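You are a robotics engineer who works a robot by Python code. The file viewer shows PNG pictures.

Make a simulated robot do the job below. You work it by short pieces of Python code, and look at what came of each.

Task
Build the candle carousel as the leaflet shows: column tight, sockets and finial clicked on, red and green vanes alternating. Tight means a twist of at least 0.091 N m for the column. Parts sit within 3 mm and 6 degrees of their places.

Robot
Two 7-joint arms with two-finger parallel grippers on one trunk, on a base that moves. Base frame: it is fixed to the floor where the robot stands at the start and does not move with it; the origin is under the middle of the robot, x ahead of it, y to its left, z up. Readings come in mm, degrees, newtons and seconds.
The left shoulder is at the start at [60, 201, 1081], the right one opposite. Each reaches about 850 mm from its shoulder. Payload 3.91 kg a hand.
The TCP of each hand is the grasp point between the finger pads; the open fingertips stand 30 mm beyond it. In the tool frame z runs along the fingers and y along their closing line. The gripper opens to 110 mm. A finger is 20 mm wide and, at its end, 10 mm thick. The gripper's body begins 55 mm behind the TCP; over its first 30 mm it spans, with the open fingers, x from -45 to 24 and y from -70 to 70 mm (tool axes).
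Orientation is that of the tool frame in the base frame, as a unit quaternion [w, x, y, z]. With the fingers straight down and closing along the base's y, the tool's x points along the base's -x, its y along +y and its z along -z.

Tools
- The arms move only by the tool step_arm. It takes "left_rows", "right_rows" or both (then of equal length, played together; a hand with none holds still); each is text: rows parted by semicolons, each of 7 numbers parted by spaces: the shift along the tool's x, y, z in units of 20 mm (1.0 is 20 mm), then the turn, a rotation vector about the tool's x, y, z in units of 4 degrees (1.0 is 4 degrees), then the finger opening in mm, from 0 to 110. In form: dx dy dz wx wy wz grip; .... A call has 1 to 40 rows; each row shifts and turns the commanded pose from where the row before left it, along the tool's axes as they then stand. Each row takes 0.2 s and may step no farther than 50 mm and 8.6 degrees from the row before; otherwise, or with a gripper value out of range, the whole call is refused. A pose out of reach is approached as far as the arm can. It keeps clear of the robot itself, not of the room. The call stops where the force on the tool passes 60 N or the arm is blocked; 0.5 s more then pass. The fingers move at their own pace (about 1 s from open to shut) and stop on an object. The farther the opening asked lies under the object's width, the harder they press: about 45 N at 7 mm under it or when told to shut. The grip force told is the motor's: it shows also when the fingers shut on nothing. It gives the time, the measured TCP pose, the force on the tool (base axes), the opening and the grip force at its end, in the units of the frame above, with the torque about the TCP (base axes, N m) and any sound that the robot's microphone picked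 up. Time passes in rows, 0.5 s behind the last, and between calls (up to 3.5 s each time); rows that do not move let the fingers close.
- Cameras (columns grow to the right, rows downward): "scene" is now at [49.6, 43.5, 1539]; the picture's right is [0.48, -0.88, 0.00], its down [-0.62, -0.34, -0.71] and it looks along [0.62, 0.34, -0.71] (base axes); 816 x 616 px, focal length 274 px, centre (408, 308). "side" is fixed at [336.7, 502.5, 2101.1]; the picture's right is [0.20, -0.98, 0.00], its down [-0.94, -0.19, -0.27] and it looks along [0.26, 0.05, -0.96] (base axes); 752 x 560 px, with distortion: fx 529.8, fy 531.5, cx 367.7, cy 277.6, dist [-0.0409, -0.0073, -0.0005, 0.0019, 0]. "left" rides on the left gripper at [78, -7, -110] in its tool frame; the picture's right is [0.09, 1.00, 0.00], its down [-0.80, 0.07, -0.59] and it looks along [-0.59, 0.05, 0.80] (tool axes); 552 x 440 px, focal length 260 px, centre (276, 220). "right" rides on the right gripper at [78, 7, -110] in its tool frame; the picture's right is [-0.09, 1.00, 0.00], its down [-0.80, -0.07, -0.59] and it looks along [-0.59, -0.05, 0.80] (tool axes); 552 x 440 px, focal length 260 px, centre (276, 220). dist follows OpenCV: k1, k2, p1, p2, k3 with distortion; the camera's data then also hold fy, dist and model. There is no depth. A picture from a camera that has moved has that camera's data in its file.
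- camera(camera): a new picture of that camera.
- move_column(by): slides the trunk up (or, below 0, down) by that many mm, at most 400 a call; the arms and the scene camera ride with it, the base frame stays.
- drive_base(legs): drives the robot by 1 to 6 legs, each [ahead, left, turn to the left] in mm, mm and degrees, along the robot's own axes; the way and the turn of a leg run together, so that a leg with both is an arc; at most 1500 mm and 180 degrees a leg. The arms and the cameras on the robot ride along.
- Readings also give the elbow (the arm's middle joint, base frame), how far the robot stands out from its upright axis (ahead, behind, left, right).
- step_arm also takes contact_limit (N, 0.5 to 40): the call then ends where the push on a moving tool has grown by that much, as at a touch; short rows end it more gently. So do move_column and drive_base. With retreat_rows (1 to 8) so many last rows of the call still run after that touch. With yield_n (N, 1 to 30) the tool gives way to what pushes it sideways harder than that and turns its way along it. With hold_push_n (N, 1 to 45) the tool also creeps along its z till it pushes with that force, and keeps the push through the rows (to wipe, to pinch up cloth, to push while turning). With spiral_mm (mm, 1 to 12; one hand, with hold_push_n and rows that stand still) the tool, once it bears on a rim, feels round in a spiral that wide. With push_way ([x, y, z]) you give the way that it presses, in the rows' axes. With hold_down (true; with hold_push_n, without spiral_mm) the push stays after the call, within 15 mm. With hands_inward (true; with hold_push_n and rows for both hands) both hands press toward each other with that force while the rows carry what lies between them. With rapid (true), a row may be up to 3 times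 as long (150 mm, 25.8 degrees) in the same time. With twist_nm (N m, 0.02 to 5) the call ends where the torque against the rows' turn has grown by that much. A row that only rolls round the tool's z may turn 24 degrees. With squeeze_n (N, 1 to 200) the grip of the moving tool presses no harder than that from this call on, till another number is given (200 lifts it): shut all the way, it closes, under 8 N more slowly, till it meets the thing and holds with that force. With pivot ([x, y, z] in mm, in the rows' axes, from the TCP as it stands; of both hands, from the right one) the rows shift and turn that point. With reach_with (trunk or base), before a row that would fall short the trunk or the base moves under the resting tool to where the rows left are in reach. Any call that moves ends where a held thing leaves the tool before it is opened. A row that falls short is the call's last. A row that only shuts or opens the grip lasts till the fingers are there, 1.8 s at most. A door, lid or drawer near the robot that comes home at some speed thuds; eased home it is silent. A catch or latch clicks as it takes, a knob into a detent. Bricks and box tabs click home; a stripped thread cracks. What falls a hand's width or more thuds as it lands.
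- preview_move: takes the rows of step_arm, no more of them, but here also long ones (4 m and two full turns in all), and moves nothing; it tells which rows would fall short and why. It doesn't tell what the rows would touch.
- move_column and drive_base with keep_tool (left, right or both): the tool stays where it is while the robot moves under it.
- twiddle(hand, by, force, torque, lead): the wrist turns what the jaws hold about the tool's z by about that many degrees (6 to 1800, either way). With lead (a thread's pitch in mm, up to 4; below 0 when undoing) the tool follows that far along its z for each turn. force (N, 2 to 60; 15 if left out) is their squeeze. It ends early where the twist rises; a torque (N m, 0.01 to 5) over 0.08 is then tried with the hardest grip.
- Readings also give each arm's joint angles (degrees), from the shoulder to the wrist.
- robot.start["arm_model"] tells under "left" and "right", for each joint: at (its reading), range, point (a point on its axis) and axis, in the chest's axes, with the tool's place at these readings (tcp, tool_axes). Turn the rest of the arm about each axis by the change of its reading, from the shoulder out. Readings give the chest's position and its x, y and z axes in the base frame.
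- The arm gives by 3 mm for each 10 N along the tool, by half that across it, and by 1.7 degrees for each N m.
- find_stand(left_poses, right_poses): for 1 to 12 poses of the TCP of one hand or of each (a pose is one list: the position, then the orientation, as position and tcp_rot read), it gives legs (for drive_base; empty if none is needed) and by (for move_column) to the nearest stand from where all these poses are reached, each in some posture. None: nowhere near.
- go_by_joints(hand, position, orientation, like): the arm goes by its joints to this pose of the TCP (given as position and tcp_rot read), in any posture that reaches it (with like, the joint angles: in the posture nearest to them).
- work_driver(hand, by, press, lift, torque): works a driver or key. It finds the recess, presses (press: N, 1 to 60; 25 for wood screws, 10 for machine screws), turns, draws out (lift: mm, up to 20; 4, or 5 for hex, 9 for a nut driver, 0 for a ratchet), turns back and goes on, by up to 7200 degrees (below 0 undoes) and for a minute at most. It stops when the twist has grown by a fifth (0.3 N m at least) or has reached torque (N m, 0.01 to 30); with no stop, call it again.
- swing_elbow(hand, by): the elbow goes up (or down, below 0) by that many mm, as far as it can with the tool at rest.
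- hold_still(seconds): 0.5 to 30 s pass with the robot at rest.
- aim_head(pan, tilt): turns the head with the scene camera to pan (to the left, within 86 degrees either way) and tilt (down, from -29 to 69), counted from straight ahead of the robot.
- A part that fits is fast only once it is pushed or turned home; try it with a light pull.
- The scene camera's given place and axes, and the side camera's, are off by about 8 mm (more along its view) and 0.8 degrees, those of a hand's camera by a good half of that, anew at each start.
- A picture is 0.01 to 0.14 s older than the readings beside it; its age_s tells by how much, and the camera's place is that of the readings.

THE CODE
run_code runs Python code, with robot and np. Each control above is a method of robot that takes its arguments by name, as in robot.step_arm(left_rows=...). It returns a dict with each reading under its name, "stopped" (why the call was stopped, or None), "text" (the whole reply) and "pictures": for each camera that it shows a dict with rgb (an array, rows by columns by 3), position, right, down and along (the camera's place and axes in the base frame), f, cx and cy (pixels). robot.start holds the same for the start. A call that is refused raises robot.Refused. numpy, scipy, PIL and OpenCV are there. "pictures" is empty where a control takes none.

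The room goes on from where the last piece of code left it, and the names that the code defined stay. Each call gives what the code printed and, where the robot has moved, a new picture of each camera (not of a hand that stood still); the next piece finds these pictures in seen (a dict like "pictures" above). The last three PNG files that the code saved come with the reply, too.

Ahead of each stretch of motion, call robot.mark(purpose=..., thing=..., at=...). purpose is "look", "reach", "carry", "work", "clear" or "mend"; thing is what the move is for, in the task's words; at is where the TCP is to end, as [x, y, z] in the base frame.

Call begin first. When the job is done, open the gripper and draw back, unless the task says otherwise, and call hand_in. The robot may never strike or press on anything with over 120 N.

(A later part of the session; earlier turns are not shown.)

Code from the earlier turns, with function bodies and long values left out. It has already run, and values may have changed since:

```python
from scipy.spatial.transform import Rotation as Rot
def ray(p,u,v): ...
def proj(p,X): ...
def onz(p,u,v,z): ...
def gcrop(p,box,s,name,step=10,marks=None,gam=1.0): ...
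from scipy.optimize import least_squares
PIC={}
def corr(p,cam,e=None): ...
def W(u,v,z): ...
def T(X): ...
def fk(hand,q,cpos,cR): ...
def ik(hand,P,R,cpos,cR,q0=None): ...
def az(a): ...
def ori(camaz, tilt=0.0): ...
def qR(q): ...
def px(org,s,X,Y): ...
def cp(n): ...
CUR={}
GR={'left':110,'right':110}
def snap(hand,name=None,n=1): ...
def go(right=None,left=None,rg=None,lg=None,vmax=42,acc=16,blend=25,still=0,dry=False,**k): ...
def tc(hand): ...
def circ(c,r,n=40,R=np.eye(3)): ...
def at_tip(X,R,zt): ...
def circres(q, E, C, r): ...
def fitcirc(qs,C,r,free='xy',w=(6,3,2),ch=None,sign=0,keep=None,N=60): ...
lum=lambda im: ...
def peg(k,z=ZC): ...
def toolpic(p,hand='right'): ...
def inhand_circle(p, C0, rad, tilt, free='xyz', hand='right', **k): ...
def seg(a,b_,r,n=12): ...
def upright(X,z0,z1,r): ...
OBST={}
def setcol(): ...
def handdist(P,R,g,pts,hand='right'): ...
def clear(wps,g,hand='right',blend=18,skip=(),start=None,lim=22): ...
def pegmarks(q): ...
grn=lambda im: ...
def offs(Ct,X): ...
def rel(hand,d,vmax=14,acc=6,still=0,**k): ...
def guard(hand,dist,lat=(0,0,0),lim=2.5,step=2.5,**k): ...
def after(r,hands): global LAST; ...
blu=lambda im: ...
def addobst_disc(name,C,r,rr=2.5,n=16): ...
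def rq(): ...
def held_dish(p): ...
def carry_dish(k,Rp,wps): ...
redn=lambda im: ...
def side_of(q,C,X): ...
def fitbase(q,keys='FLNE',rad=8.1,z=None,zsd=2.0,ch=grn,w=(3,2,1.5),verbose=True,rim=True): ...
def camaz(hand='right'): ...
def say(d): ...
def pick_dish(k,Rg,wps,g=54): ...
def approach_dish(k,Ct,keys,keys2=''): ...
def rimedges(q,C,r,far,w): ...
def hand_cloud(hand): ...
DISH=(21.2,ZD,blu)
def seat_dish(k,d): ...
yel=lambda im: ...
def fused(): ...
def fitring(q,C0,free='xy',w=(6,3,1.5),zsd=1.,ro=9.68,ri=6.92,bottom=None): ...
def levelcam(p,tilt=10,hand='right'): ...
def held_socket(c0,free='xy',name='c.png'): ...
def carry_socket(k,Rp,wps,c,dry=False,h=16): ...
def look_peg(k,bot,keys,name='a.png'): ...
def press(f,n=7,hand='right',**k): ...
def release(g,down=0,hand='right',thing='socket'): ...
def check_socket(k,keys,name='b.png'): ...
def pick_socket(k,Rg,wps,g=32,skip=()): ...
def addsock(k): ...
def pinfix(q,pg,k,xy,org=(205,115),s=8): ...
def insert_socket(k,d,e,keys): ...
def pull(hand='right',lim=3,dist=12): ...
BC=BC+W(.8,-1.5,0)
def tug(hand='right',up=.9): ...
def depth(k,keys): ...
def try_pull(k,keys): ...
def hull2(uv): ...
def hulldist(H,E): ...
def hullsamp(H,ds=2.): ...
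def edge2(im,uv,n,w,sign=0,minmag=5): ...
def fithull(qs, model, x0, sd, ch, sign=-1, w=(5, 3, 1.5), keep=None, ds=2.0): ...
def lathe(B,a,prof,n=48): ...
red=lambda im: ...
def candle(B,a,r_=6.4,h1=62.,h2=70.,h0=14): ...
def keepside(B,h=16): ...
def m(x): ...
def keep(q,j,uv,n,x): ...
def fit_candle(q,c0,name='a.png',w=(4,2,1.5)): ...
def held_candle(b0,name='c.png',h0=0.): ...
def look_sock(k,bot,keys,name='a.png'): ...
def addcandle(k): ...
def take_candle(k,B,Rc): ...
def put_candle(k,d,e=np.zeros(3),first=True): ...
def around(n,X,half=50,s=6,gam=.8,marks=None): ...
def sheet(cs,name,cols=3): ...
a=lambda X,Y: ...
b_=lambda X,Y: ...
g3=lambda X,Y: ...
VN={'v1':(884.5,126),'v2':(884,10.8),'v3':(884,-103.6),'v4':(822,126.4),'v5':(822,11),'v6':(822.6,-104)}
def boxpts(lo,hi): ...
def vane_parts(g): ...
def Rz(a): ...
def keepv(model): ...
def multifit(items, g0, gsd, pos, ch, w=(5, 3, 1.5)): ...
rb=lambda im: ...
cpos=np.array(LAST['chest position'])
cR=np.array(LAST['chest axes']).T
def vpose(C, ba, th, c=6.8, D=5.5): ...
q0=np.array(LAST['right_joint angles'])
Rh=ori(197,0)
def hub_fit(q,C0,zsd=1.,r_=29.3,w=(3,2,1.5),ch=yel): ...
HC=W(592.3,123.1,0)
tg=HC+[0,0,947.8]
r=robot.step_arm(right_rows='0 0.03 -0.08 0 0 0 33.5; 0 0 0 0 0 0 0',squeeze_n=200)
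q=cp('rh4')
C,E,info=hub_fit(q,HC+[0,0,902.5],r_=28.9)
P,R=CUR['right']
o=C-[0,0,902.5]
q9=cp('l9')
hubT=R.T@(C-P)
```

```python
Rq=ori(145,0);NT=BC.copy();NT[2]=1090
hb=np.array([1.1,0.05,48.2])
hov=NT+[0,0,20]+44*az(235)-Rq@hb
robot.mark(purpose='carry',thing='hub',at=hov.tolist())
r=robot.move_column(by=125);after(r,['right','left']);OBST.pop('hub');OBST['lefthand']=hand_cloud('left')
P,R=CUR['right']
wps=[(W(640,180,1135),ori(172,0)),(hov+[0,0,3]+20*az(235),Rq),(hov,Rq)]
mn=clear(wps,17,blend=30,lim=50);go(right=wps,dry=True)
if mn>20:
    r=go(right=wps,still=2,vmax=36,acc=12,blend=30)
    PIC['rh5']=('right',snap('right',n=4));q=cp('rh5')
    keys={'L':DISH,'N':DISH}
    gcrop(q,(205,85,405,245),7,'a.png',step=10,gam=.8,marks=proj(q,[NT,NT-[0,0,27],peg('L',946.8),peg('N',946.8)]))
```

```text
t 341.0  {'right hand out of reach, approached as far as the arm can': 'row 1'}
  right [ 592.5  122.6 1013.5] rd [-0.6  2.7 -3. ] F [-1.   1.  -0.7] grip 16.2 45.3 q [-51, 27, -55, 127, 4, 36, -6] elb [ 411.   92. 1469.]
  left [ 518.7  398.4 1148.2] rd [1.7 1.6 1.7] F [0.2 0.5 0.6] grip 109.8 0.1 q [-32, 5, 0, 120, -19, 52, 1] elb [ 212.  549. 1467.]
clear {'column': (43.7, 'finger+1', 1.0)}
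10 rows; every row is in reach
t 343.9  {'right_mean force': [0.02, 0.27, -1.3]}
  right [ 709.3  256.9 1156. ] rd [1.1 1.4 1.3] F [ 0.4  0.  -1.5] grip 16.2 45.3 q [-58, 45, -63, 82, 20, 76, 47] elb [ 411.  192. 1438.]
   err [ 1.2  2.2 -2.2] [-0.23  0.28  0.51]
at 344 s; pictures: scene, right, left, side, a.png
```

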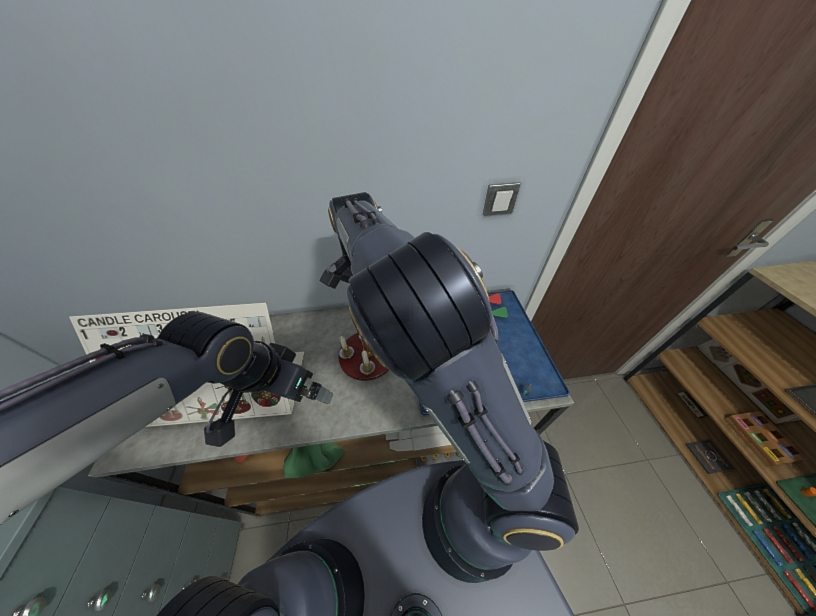

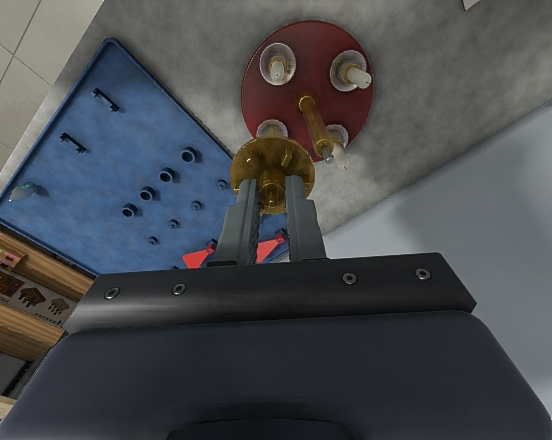

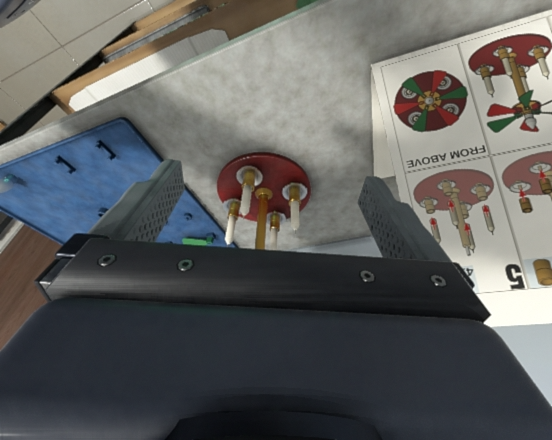

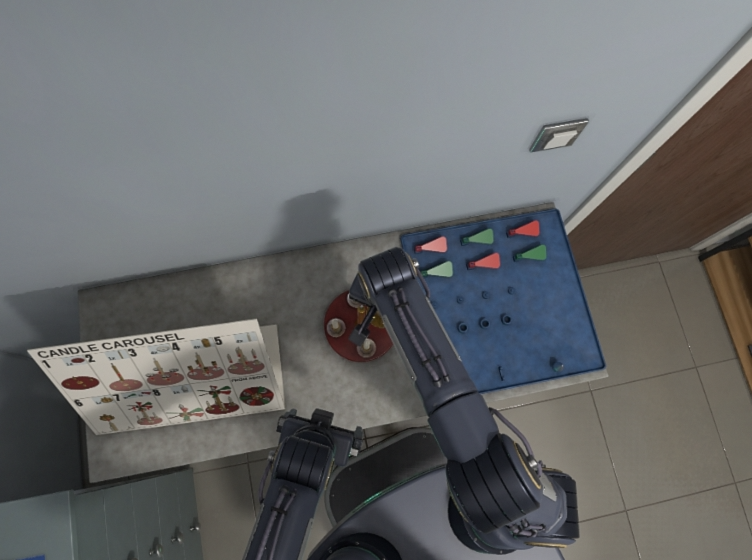

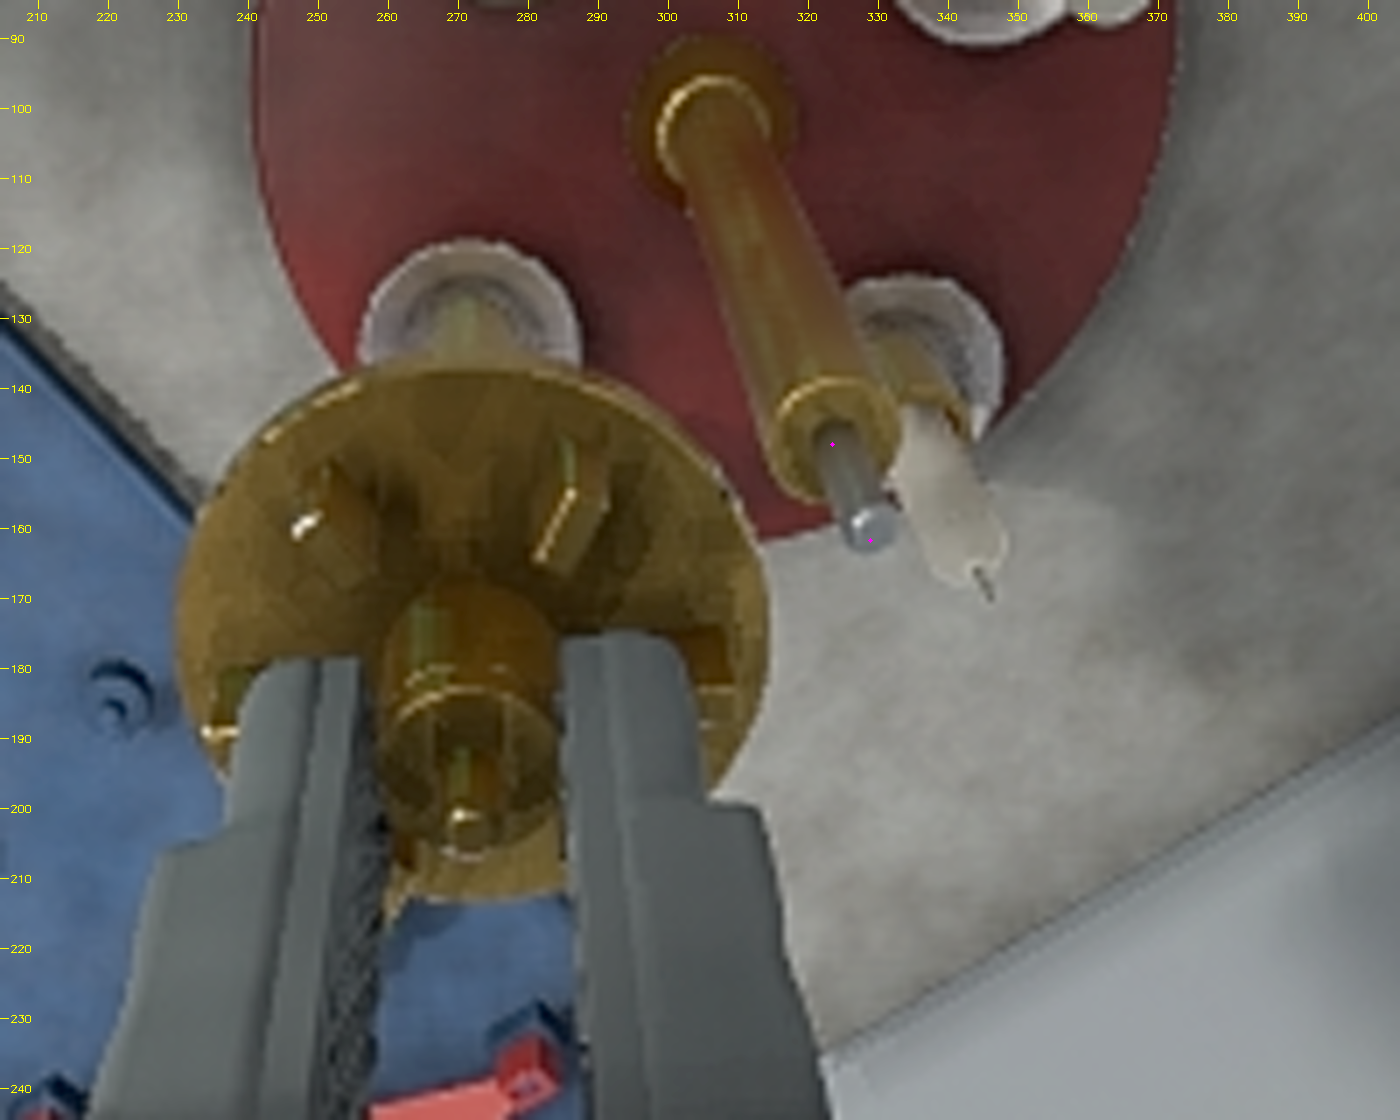

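```python
print(LAST['chest position']);cpos=np.array(LAST['chest position']);cR=np.array(LAST['chest axes']).T
q=cp('rh5');keys={'L':DISH,'N':DISH,'E':DISH,'F':DISH}
pg,Es=fitbase(q,keys,w=(4,2,1.5));pg5=pg
def onaxis(q,uv,A):
    o,dd=ray(q,*uv);t=((A-o)[:2]@dd[:2])/(dd[:2]@dd[:2]);X=o+t*dd;return X,T(X-[A[0],A[1],X[2]])[:2]
A=pg(None,0)
for nm,uv in(('tip',px((205,85),7,873,527)),('brass top',px((205,85),7,836,440)),('boss',px((205,85),7,714,126))):
    X,e=onaxis(q,uv,A);print(nm,round(X[2]-A[2],1),e.round(2))
gcrop(q,(290,85,350,175),12,'a.png',step=10,gam=.8,marks=proj(q,np.vstack([circ(pg(None,1063),7.8,20),circ(pg(None,1086),3,12)])))
gcrop(q,(225,10,390,175),6,'b.png',step=10,gam=.8,marks=np.vstack(list(Es.values())))
q9=cp('l9');pg9,Es=fitbase(q9,'FLNE',w=(4,2,1.5));A9=pg9(None,0)
for nm,uv in(('tip',px((245,190),12,340,643)),('brass top',px((245,190),12,343,232))):
    X,e=onaxis(q9,uv,A9);print('l9',nm,round(X[2]-A9[2],1),e.round(2))
```

```text
[104.7, 297.8, 1145.3]
base fit [-0.92  0.55 -0.09] -0.24 199 0.15
tip 1089.7 [0.1  0.41]
brass top 1064.8 [0.05 0.22]
boss 908.3 [0.18 0.82]
base fit [-0.69  1.06 -2.88] 0.19 233 0.24
l9 tip 1090.6 [ 0.08 -0.08]
l9 brass top 1064.0 [ 0. -0.]
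at 344 s; pictures: a.png, b.png
```

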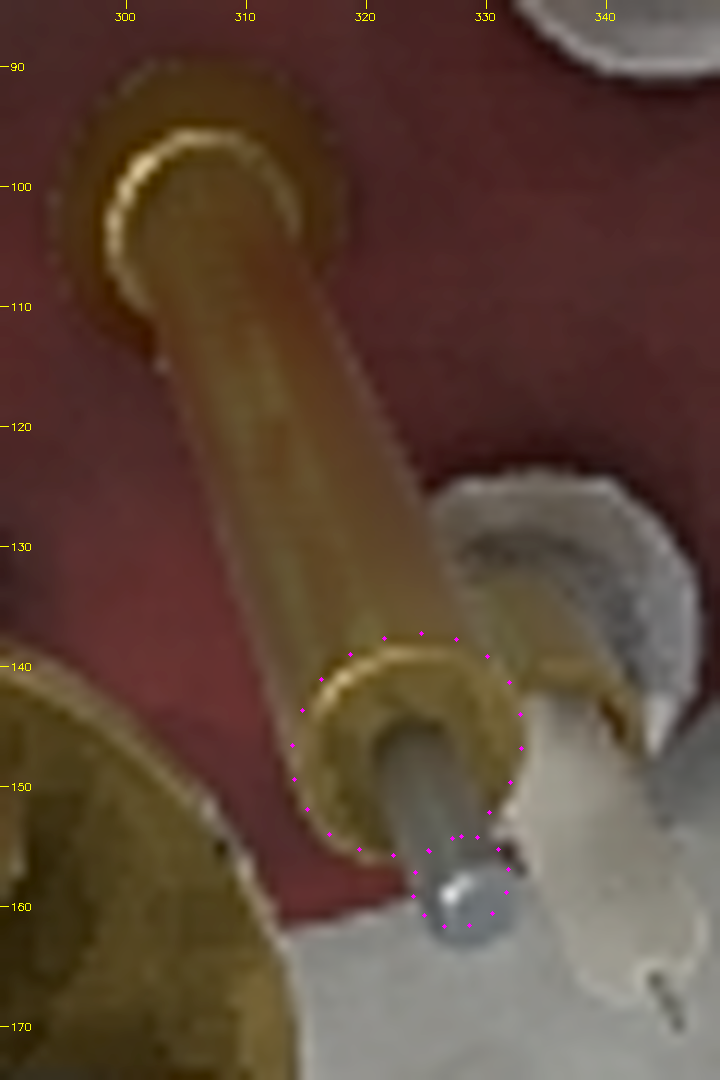

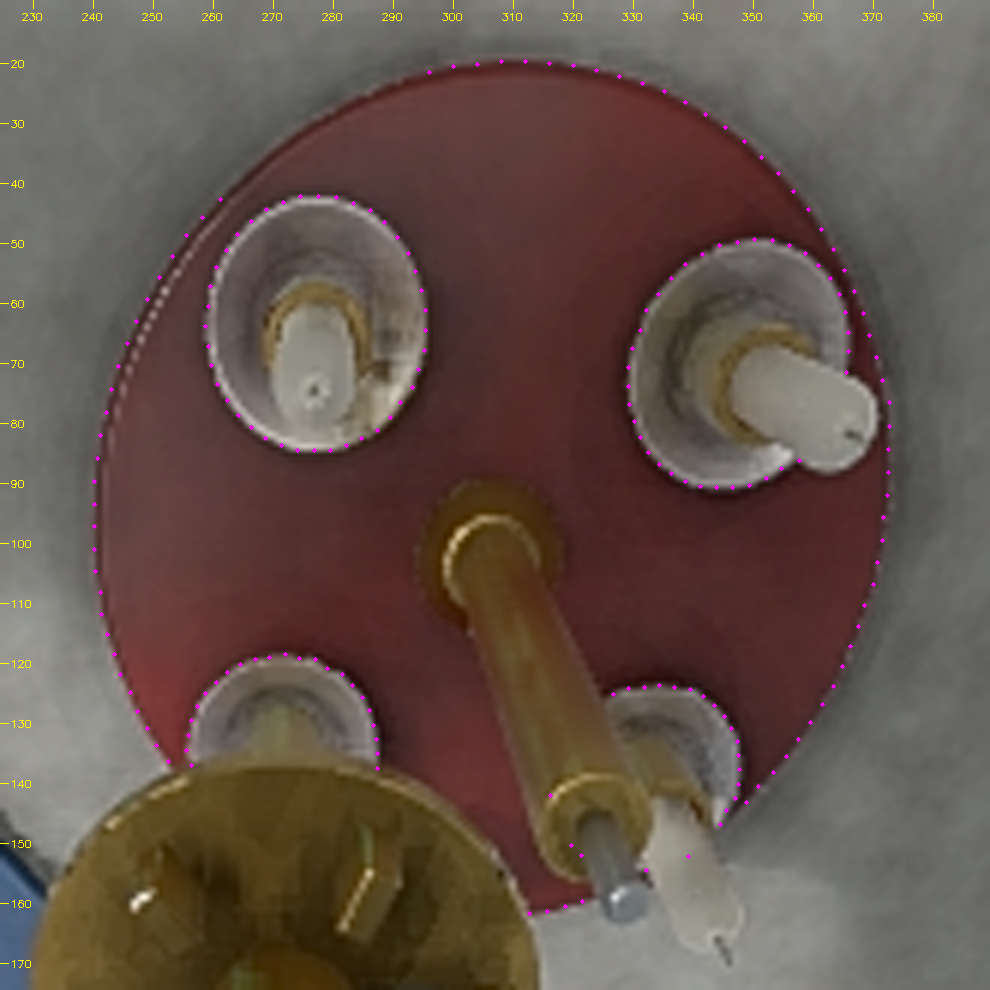

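```python
nt=pg(None,1090)+W(.1,.3,0);P,R=CUR['right']
tg=nt+[0,0,6]-Rq@hb
robot.mark(purpose='carry',thing='hub',at=(tg-[0,0,26]).tolist())
r=go(right=[(tg+[0,0,9]+3*az(235),Rq),(tg,Rq)],vmax=12,acc=5,still=2,blend=10)
def look_needle(name='a.png'):
    q=corr(snap('right',n=3),'right');pg,Es=fitbase(q,{'L':DISH,'N':DISH},w=(4,2,1.5));d=offs(hb,pg(None,1090)+W(.1,.3,0));say(d)
    if name: gcrop(q,(190,10,360,220),5,name,step=10,gam=.8,marks=np.vstack(list(Es.values())+[proj(q,[pg(None,z) for z in(915,950,985)])]))
    return d,pg,q
d,pg,q=look_needle()
```

```text
t 346.3  {'right_mean force': [0.01, 0.02, -1.0]}
  right [ 732.7  290.2 1143.9] rd [-0.7  1.3 -1.6] F [ 0.4 -0.2 -1.1] grip 16.2 45.3 q [-54, 51, -60, 75, 22, 77, 50] elb [ 434.  213. 1419.]
   err [ 0.2 -1.4 -0.2] [-0.07 -0.05 -0.51]
base fit [ 0.75 -0.48  0.4 ] -0.32 160 0.13
   to camera -0.97 right 1.17 down 5.31
at 346 s; pictures: scene, right, side, a.png
```

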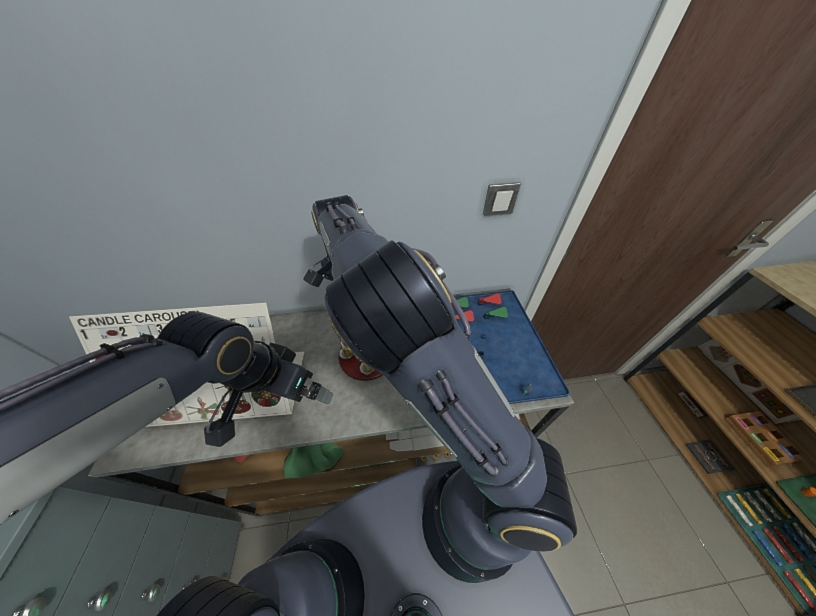

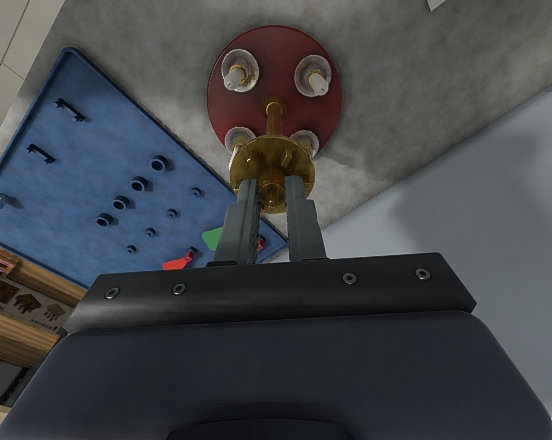

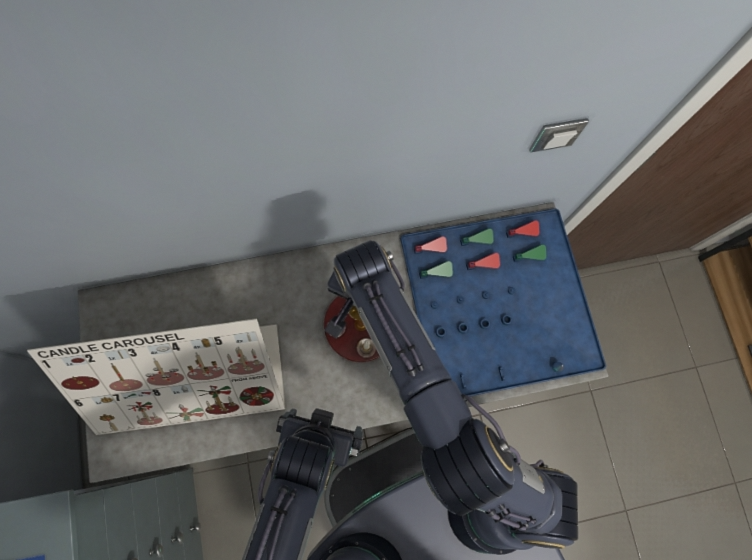

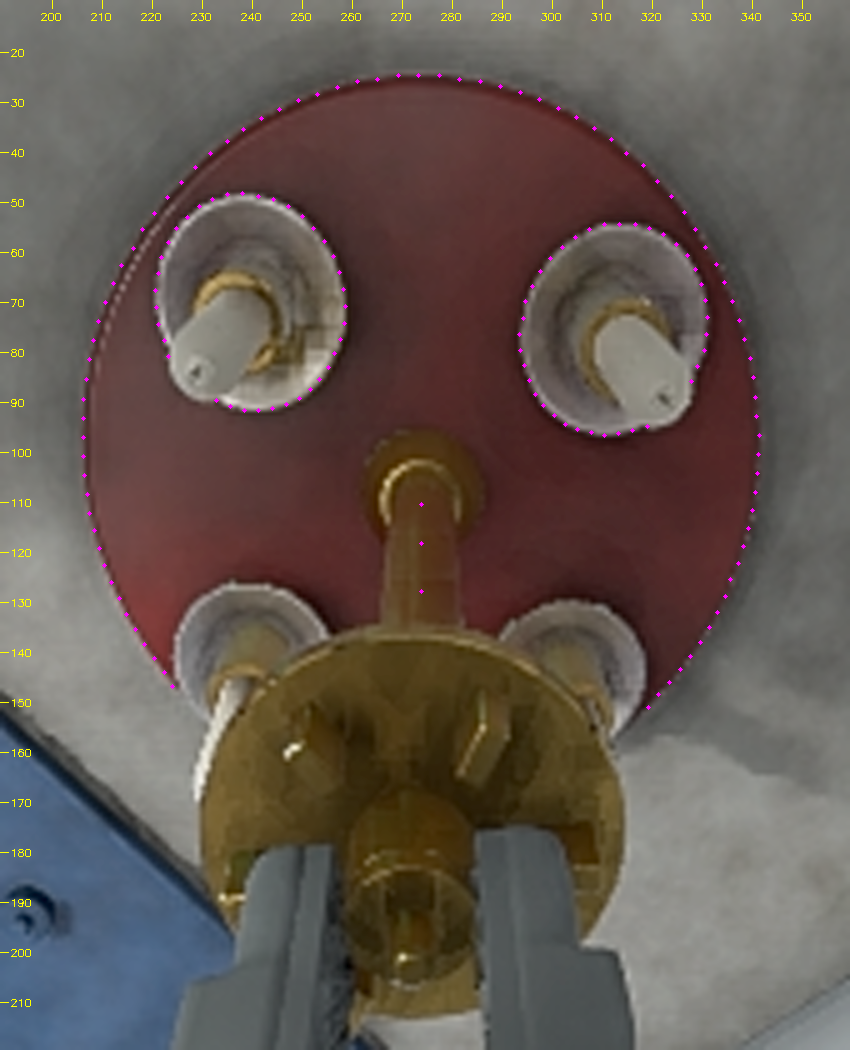

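```python
r=guard('right',-d[2]+27,lat=[d[0]*.9,d[1]*.9,0],lim=3.5,step=2.2)
d,pg,q=look_needle()
```

```text
t 349.6 STOP stopped in row 14 (right hand): the force on the tool changed by as much as was asked; the commanded pose now  
  right [ 733.3  289.8 1118.5] rd [-0.2  1.8 -0.9] F [ 0.7 -0.2  0.3] grip 16.2 45.4 q [-53, 52, -58, 78, 23, 73, 50] elb [ 442.  219. 1412.]
   sank 25.4 of 32.30680901054029
base fit [ 0.22 -0.78  0.12] -0.28 158 0.14
   to camera -0.04 right 0.65 down -19.78
at 350 s; pictures: scene, right, side, a.png
```

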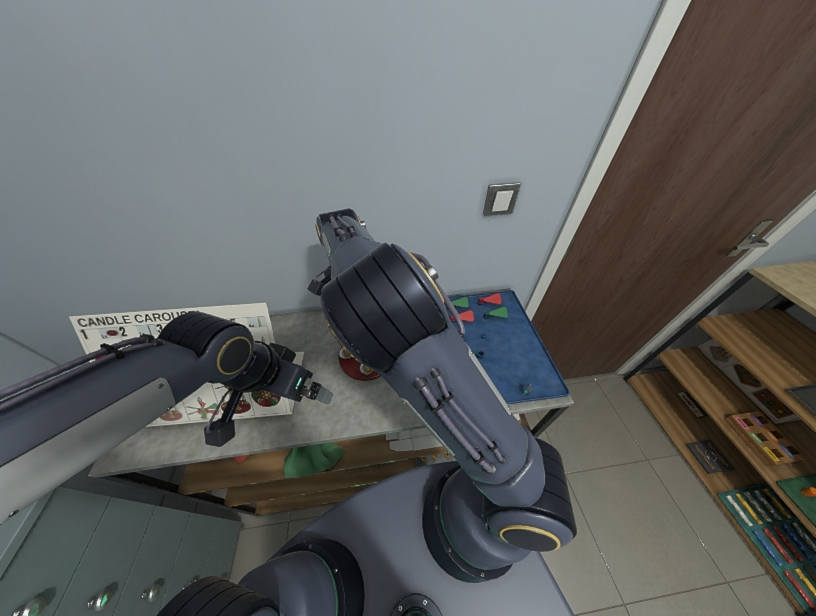

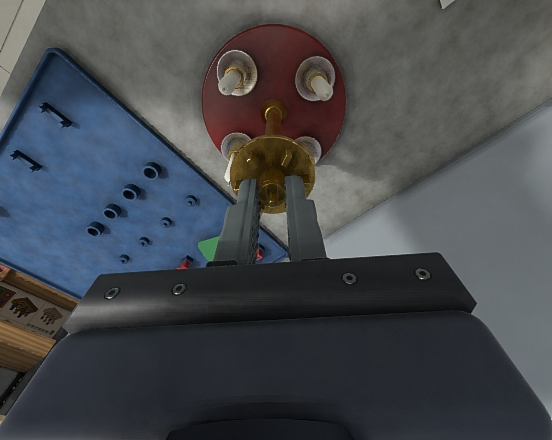

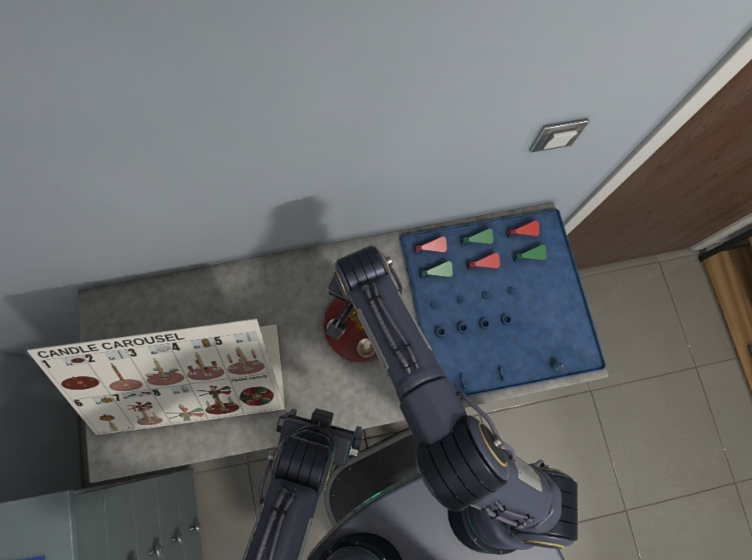

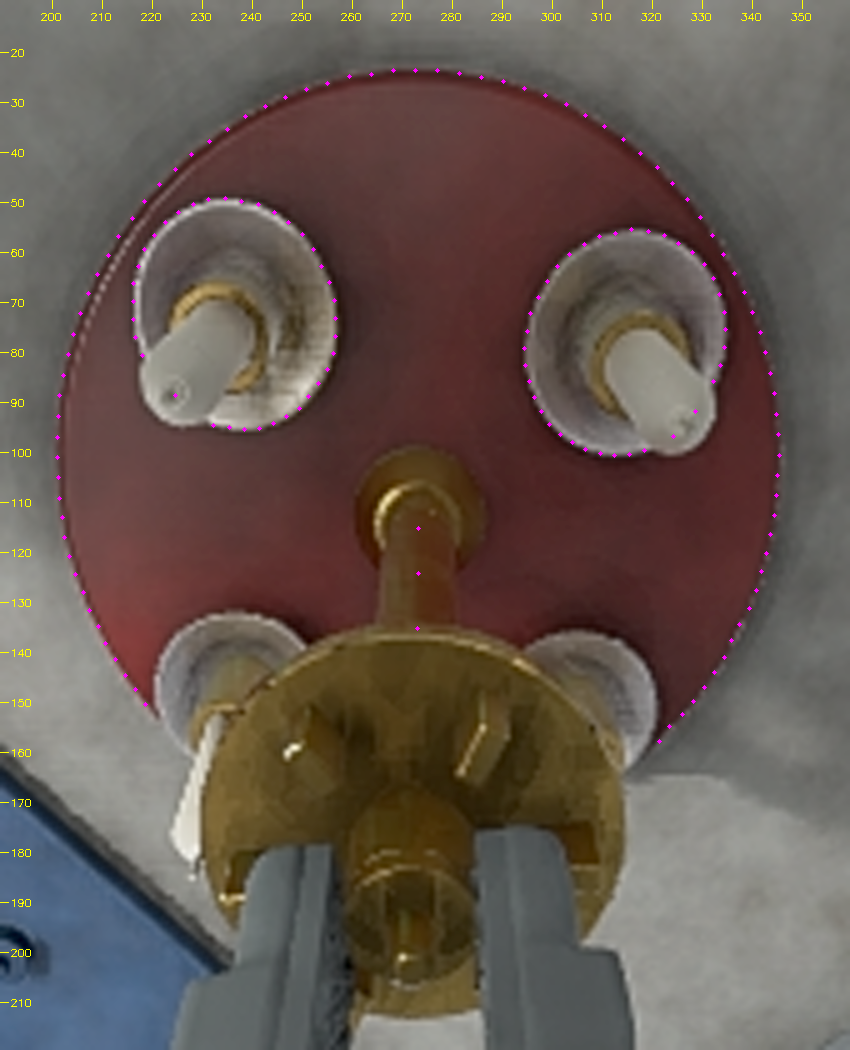

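```python
qa=rq();pga,_=fitbase(qa,{'L':DISH,'N':DISH},w=(4,2,1.5))
r=release(34,thing='hub')
PIC['rh6']=('right',snap('right',n=4));q=cp('rh6');pg,_=fitbase(q,{'L':DISH,'N':DISH},w=(4,2,1.5))
for nm,qq,pp in(('held',qa,pga),('free',q,pg)):
    C,E,info=hub_fit(qq,pp(None,1073.2),r_=28.9,zsd=2);print(nm,T(C-pp(None,0)),info)
o=C-[0,0,902.5]
gcrop(q,(205,125,345,245),9,'a.png',step=10,gam=.8,marks=np.vstack([E,proj(q,circ(o+[0,0,924.9],8.7,18)),proj(q,[o+[0,0,916]+20.8*az(55+60*i) for i in range(6)]),proj(q,o+[0,0,933.3])]))
r=robot.hold_still(seconds=.5) if False else None
```

```text
base fit [ 0.22 -0.78  0.13] -0.28 158 0.15
t 350.4  {'right_mean force': [-0.02, -0.07, -0.12]}
  right [ 734.2  290.1 1118. ] rd [-0.2  1.6 -1. ] F [-0.3  0.4 -0.6] grip 33.7 0.0 q [-53, 52, -58, 77, 23, 73, 50] elb [ 444.  218. 1414.]
base fit [ 1.17 -0.38 -0.34] -0.19 158 0.14
held [   0.      0.62 1073.48] (29, 21, 0.5)
free [   0.04    1.14 1073.12] (24, 15, 0.61)
at 350 s; pictures: scene, right, side, a.png
```

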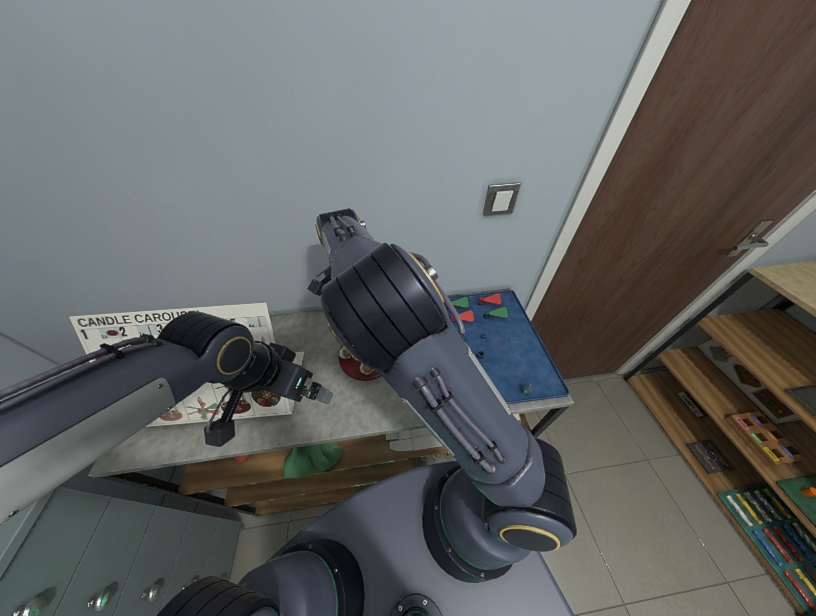

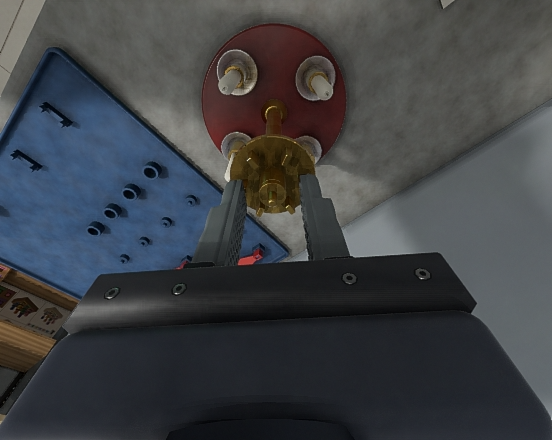

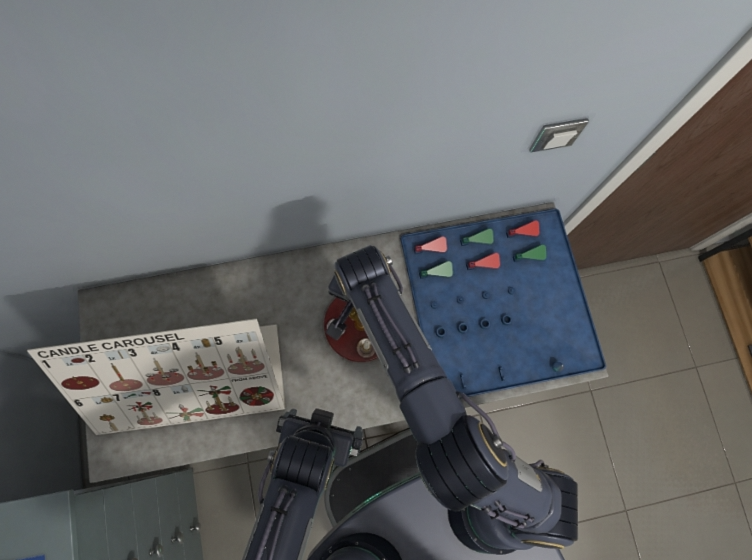

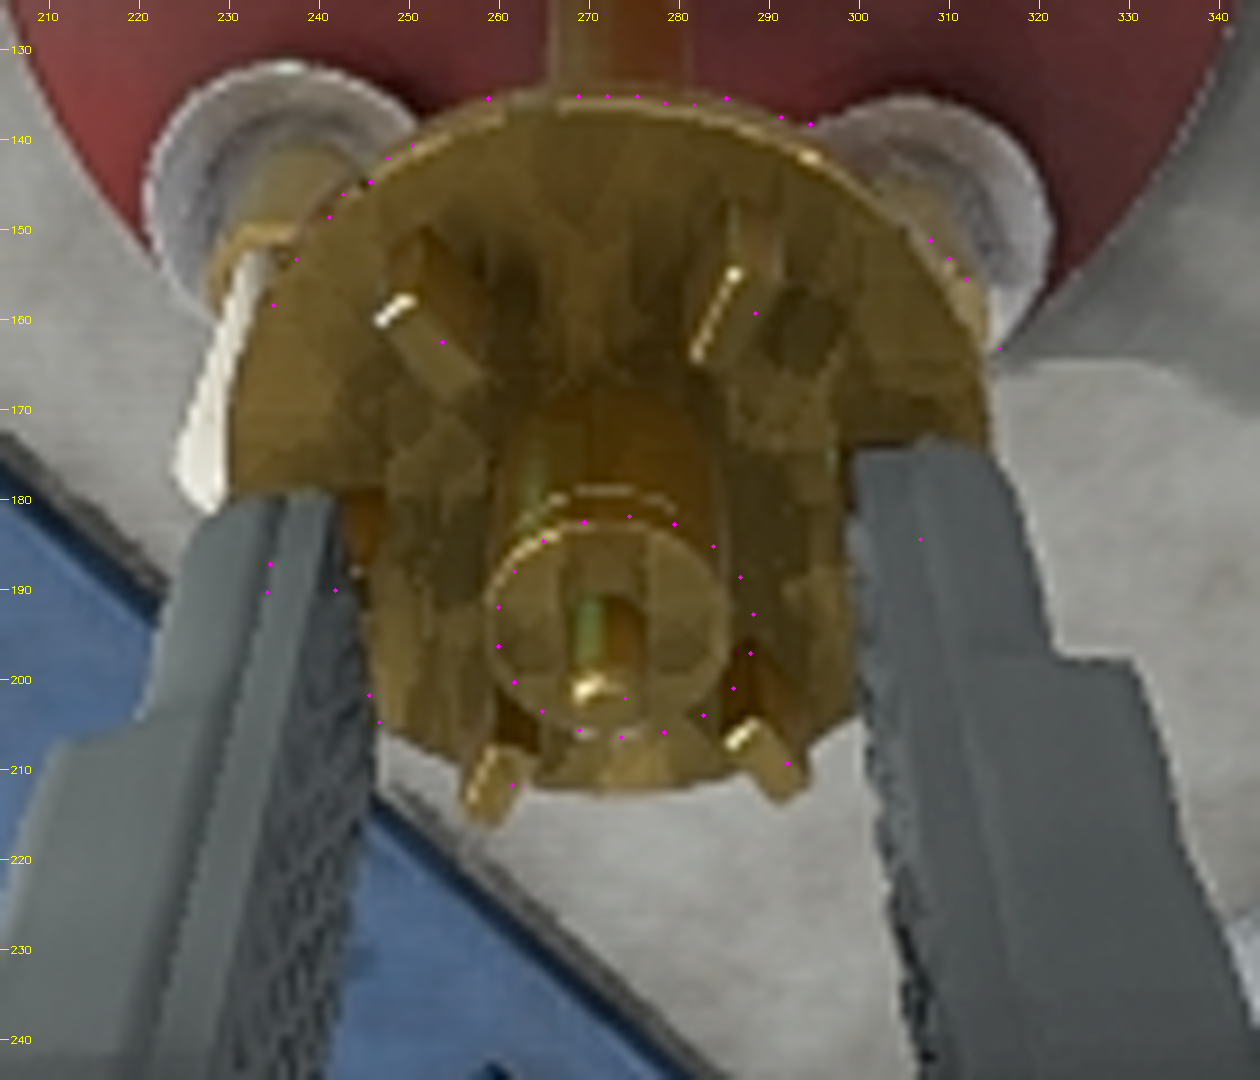

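```python
t=tc('right')
for u,v in((100,273),(439,253),(64,328),(478,303),(68,336),(470,313),(0,415),(551,415)):
    o,dd=ray(t,u,v);print((u,v),[(o+dd*(z-o[2])/dd[2]).round(0).tolist() for z in(-55,-70,-85)])
def vpose(C,ba,th,typ='O',D=5.5):
    if typ=='O': R=ori(ba+180,-th);c=6.5
    else: R=ori(ba,-th);c=.8
    return C+c*az(ba)-[0,0,D]-R@np.array([-9.5,0,30.5]),R
q0=np.array(LAST['right_joint angles']);HT=BC.copy();HT[2]=1087.
def tryik(P,R,a):
    qq,e=ik('right',P,R,cpos,cR,np.r_[q0[:6],np.clip((12+195-a+180)%360-180,-160,160)]);pts=fk('right',qq,cpos,cR)[2];return qq.round().astype(int).tolist(),round(e,1),T(pts[3]).round().tolist(),T(pts[5]).round().tolist()
for typ,th in(('O',30),('I',33)):
    print(typ)
    for k,c in VN.items():
        P_,R_=vpose(W(*c,921),270,th,typ);print(k,*tryik(P_,R_,90 if typ=='O' else 270))
    for ba in (235,295,355,55,115,175):
        P_,R_=vpose(HT+[0,0,20]+20.8*az(ba),ba,th,typ);print(ba,*tryik(P_,R_,ba+180 if typ=='O' else ba))
for th in(20,23,26):
    for ba in(355,55):
        P_,R_=vpose(HT+[0,0,20]+20.8*az(ba),ba,th,'O');print(th,ba,*tryik(P_,R_,ba+180))
```

```text
(100, 273) [[24.0, -54.0, -55.0], [39.0, -38.0, -70.0], [54.0, -22.0, -85.0]]
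(439, 253) [[22.0, 55.0, -55.0], [38.0, 43.0, -70.0], [53.0, 32.0, -85.0]]
(64, 328) [[-6.0, -84.0, -55.0], [17.0, -60.0, -70.0], [39.0, -36.0, -85.0]]
(478, 303) [[-5.0, 77.0, -55.0], [17.0, 59.0, -70.0], [40.0, 42.0, -85.0]]
(68, 336) [[-12.0, -86.0, -55.0], [12.0, -62.0, -70.0], [37.0, -37.0, -85.0]]
(470, 313) [[-12.0, 76.0, -55.0], [13.0, 59.0, -70.0], [37.0, 42.0, -85.0]]
(0, 415) [[-94.0, -178.0, -55.0], [-49.0, -130.0, -70.0], [-4.0, -83.0, -85.0]]
(551, 415) [[-132.0, 168.0, -55.0], [-77.0, 127.0, -70.0], [-22.0, 87.0, -85.0]]
O
v1 [2, 62, -37, 59, 48, 69, 63] 0.0 [626.0, 69.0, 1288.0] [884.0, 10.0, 1124.0]
v2 [15, 62, -39, 51, 47, 77, 56] 0.0 [631.0, 8.0, 1268.0] [884.0, -105.0, 1124.0]
v3 [31, 67, -38, 30, 46, 90, 55] 0.0 [629.0, -64.0, 1213.0] [884.0, -220.0, 1124.0]
v4 [-3, 55, -39, 78, 49, 61, 55] 0.0 [599.0, 72.0, 1334.0] [822.0, 10.0, 1124.0]
v5 [10, 54, -41, 71, 47, 70, 47] 0.0 [608.0, 15.0, 1317.0] [822.0, -105.0, 1124.0]
v6 [25, 57, -41, 56, 46, 81, 43] 0.0 [613.0, -48.0, 1278.0] [823.0, -220.0, 1124.0]
235 [-54, 26, -51, 106, 29, 37, 126] 0.0 [403.0, 87.0, 1471.0] [654.0, 179.0, 1310.0]
295 [-32, 43, -47, 76, 39, 81, 64] 0.0 [500.0, 135.0, 1420.0] [790.0, 167.0, 1310.0]
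355 [-16, 60, -14, 37, 8, 112, 33] 0.1 [587.0, 148.0, 1331.0] [869.0, 279.0, 1310.0]
55 [-35, 67, -35, 37, 0, 112, -26] 7.7 [536.0, 238.0, 1329.0] [803.0, 399.0, 1311.0]
115 [-64, 66, -65, 70, 7, 79, -86] 0.0 [393.0, 296.0, 1371.0] [675.0, 415.0, 1310.0]
175 [-80, 50, -71, 103, 14, 39, -150] 0.0 [321.0, 228.0, 1436.0] [596.0, 303.0, 1310.0]
I
v1 [-22, 83, -62, 47, 10, 74, -77] 0.0 [593.0, 236.0, 1228.0] [884.0, 245.0, 1118.0]
v2 [-16, 76, -62, 57, 8, 62, -86] 0.0 [609.0, 193.0, 1252.0] [884.0, 130.0, 1118.0]
v3 [-6, 72, -62, 59, 7, 55, -95] 0.0 [629.0, 133.0, 1256.0] [884.0, 16.0, 1118.0]
v4 [-33, 78, -61, 68, 9, 63, -76] 0.0 [552.0, 265.0, 1273.0] [822.0, 246.0, 1118.0]
v5 [-25, 72, -62, 77, 6, 52, -85] 0.0 [578.0, 217.0, 1292.0] [822.0, 130.0, 1118.0]
v6 [-13, 66, -63, 78, 4, 44, -95] 0.0 [606.0, 152.0, 1297.0] [823.0, 15.0, 1118.0]
235 [-43, 67, -57, 50, 12, 110, -37] 0.0 [499.0, 264.0, 1341.0] [789.0, 372.0, 1304.0]
295 [-63, 65, -67, 74, 4, 75, -89] 0.0 [401.0, 290.0, 1374.0] [691.0, 381.0, 1304.0]
355 [-72, 52, -69, 97, 15, 36, -152] 0.0 [354.0, 238.0, 1427.0] [634.0, 300.0, 1304.0]
55 [-50, 32, -46, 100, 35, 36, 124] 0.0 [424.0, 114.0, 1461.0] [676.0, 211.0, 1304.0]
115 [-36, 44, -45, 79, 42, 79, 67] 0.0 [491.0, 145.0, 1422.0] [774.0, 202.0, 1304.0]
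175 [-32, 59, -46, 53, 30, 111, 21] 0.0 [535.0, 202.0, 1361.0] [831.0, 283.0, 1304.0]
20 355 [-33, 59, -49, 50, 27, 102, 20] 0.0 [531.0, 204.0, 1363.0] [831.0, 283.0, 1326.0]
20 55 [-43, 66, -55, 48, 18, 103, -34] 0.0 [500.0, 256.0, 1348.0] [789.0, 372.0, 1326.0]
23 355 [-31, 61, -48, 47, 28, 106, 21] 0.0 [542.0, 203.0, 1352.0] [843.0, 282.0, 1322.0]
23 55 [-41, 68, -55, 43, 17, 107, -34] 0.0 [509.0, 260.0, 1336.0] [796.0, 382.0, 1322.0]
26 355 [-28, 62, -47, 43, 30, 110, 21] 0.0 [553.0, 201.0, 1341.0] [854.0, 281.0, 1317.0]
26 55 [-40, 70, -55, 39, 17, 111, -33] 0.0 [518.0, 264.0, 1323.0] [802.0, 391.0, 1317.0]
at 350 s; pictures: none, as the robot has not moved
```

```python
def multifit2(items,g0,gsd,pos,ch,w=(5,3,1.5),psd=1.):
    n=len(items);ng=len(g0);x0=np.r_[g0,pos,270,0,np.zeros(3*n)];sd=np.r_[gsd,2,2,1.5,2,3,np.ones(3*n)*psd];x=x0.copy()
    def M(x,i):
        Rv=Rz(x[ng+3])@Rot.from_euler('y',x[ng+4],degrees=True).as_matrix()
        return [p@Rv.T+W(*x[ng:ng+3])+x[ng+5+3*i:ng+8+3*i] for p in vane_parts(x[:ng])]
    for ww in w:
        Es=[]
        for i,q in enumerate(items):
            im=ch(q['rgb'].astype(float)) if ww>2.5 else q['rgb'].astype(float);Ms=M(x,i)
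            for j in(0,1):
                uv,nn=hullsamp(hull2(proj(q,Ms[j])),1.5 if j==0 else 4)
                m=(hulldist(hull2(proj(q,Ms[1-j])),uv)>1.5+ww/2)&(uv[:,1]<255-0.06*(uv[:,0]-276))&((uv[:,0]<195)|(uv[:,1]<170)|(uv[:,0]>365))
                E=edge2(im,uv[m],nn[m],ww,-1 if ww>2.5 else 0)[0]
                if len(E): Es.append((i,j,E))
        f=lambda x:np.concatenate([hulldist(hull2(proj(items[i],M(x,i)[j])),E) for i,j,E in Es])
        s=least_squares(lambda y:np.r_[f(x0+y*sd),y],(x-x0)/sd,loss='cauchy',f_scale=.4 if ww<3 else 1.5);x=x0+s.x*sd
    e=np.abs(f(x));print(x[:ng].round(2),x[ng:ng+5].round(1),x[ng+5:].reshape(-1,3).round(1).tolist(),len(e),(e<.7).sum());return x,M
g0=[6.3,4.7,13.2,-3.8,30,4.0,18.2,68.5,7.3];gsd=[.5,.5,1,1,2,.5,1,2,1]
gr=lambda im:im[...,1]-im[...,2]
for k,ns,ch in(('v5',['rv','gc3','gc2','rc2','rc3','rc'],rb),('v4',['r10','r11','r12','rN'],gr),('v6',['r2','gc4','rc4'],gr)):
    items=[cp(n) for n in ns];x,M=multifit2(items,g0,gsd,[*VN[k],921],ch,w=(5,3,2,1.5))
    if k=='v4':
        q=items[2];c=W(*x[9:12])+x[14+6:14+9];Rv=Rz(x[12])
        for nm,pts in(('outer',[(137,365),(262,437),(67,487)]),('slot',[(163,407),(214,437),(168,517),(110,480)])):
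            print(nm,[(Rv.T@(onz(q,*px((114,55),6,*p),c[2])-c)).round(1).tolist() for p in pts])
```

```text
[ 6.45  4.43 14.06 -3.47 27.65  4.05 18.51 68.3   7.98] [822.4  11.5 922.  269.8   3.1] [[0.0, 0.2, 0.0], [0.0, -0.6, 0.1], [0.1, 0.6, -0.5], [1.1, -0.2, 0.7], [-0.1, 0.5, 0.1], [-0.1, -1.2, -0.1]] 480 473
[ 6.29  4.62 13.39 -1.96 28.77  3.75 18.13 67.72  7.97] [820.9 126.1 924.5 269.8   2.8] [[-0.1, -0.1, 0.3], [1.0, -0.0, -0.1], [-0.1, 0.9, -0.0], [0.0, -0.2, -3.5]] 384 376
outer [[6.5, 4.6, 0.0], [7.6, -4.3, 0.0], [-6.5, 4.3, 0.0]]
slot [[4.8, 1.9, 0.0], [5.2, -1.8, 0.0], [-3.6, -2.3, 0.0], [-3.6, 2.2, 0.0]]
[ 6.34  4.6  13.28 -1.33 29.15  3.9  18.33 68.48  8.19] [ 822.8 -102.6  921.1  270.8    3.8] [[-0.0, -0.0, -2.9], [0.7, -2.7, 0.0], [-0.2, 0.3, 0.1]] 245 236
at 350 s; pictures: none, as the robot has not moved
```

```python
for u,v in((242.3,179.3),(299.8,174.2)):
    o,dd=ray(t,u,v);print((o+dd*(31.7-o[2])/dd[2]).round(1))
for u,v in((245.7,179.6),(296,174.5),(249.5,203),(296,198)):
    o,dd=ray(t,u,v);print((o+dd*(31.7-o[2])/dd[2]).round(1))
VG=[6.4,4.55,14.,-3.3,28.3,4.0,18.4,68.3,8.0];VP=vane_parts(VG)
def Rv_(ba,droop=0.,roll=0.): return Rz(ba)@Rot.from_euler('yx',[droop,roll],degrees=True).as_matrix()
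PADC=np.array([-9.6,0,31.5])
def grip_in_vane(typ,th,D=5.5):
    R=Rz(0).T@ori(180 if typ=='O' else 0,-th);c=6.4 if typ=='O' else .6
    return np.array([c,0,-D])-R@PADC,R
def hand_at(C,Rv,G): return C+Rv@G[0],Rv@G[1]
HT=BC.copy();HT[2]=1087.
OBST['hub']=np.vstack([np.c_[circ(HT-[0,0,15],26,18),np.full(18,3.)],np.c_[circ(HT-[0,0,4],20.8,18),np.full(18,4.)],upright(HT,1075,1088,8.7),upright(HT,1097,1101,3.3)])
for k,c in VN.items():
    Rv=Rv_(270,3);OBST[k]=np.vstack([np.c_[(np.array([[0,0,-4.5]]+[[s,y*(2+.23*s)*.87,-3.3+y*(2+.23*s)*.48] for s in(15,28,42,55,64) for y in(-.85,0,.85)]))@Rv.T+W(*c,921.7),[4.5]+[2.]*15]])
G=grip_in_vane('O',28);Pg,Rg=hand_at(W(*VN['v4'],921.7),Rv_(270,3),G);pre=Pg+[0,0,24]
P,R=CUR['right']
wps=[(P+[0,0,30],R),(W(775,205,1140),ori(120,-10)),(pre+[0,0,70]+10*az(120),ori(93,-28)),(pre,Rg)]
print(T(pre));mn=clear(wps,34,blend=30,lim=40);go(right=wps,dry=True,blend=30)
```

```text
[  9.2 -17.7  31.7]
[ 9.4 18.1 31.7]
[  8.8 -15.6  31.7]
[ 9.4 15.8 31.7]
[ -8.6 -15.8  31.7]
[-7.6 15.1 31.7]
[822.   112.3  971.82]
clear {'column': (13.4, 'finger+1', 0.0), 'hub': (0.4, 'finger+1', 0.0), 'v1': (38.5, 'finger+1', 1.0), 'v4': (23.7, 'finger+1', 1.0)}
12 rows; every row is in reach
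at 350 s; pictures: scene, side
```

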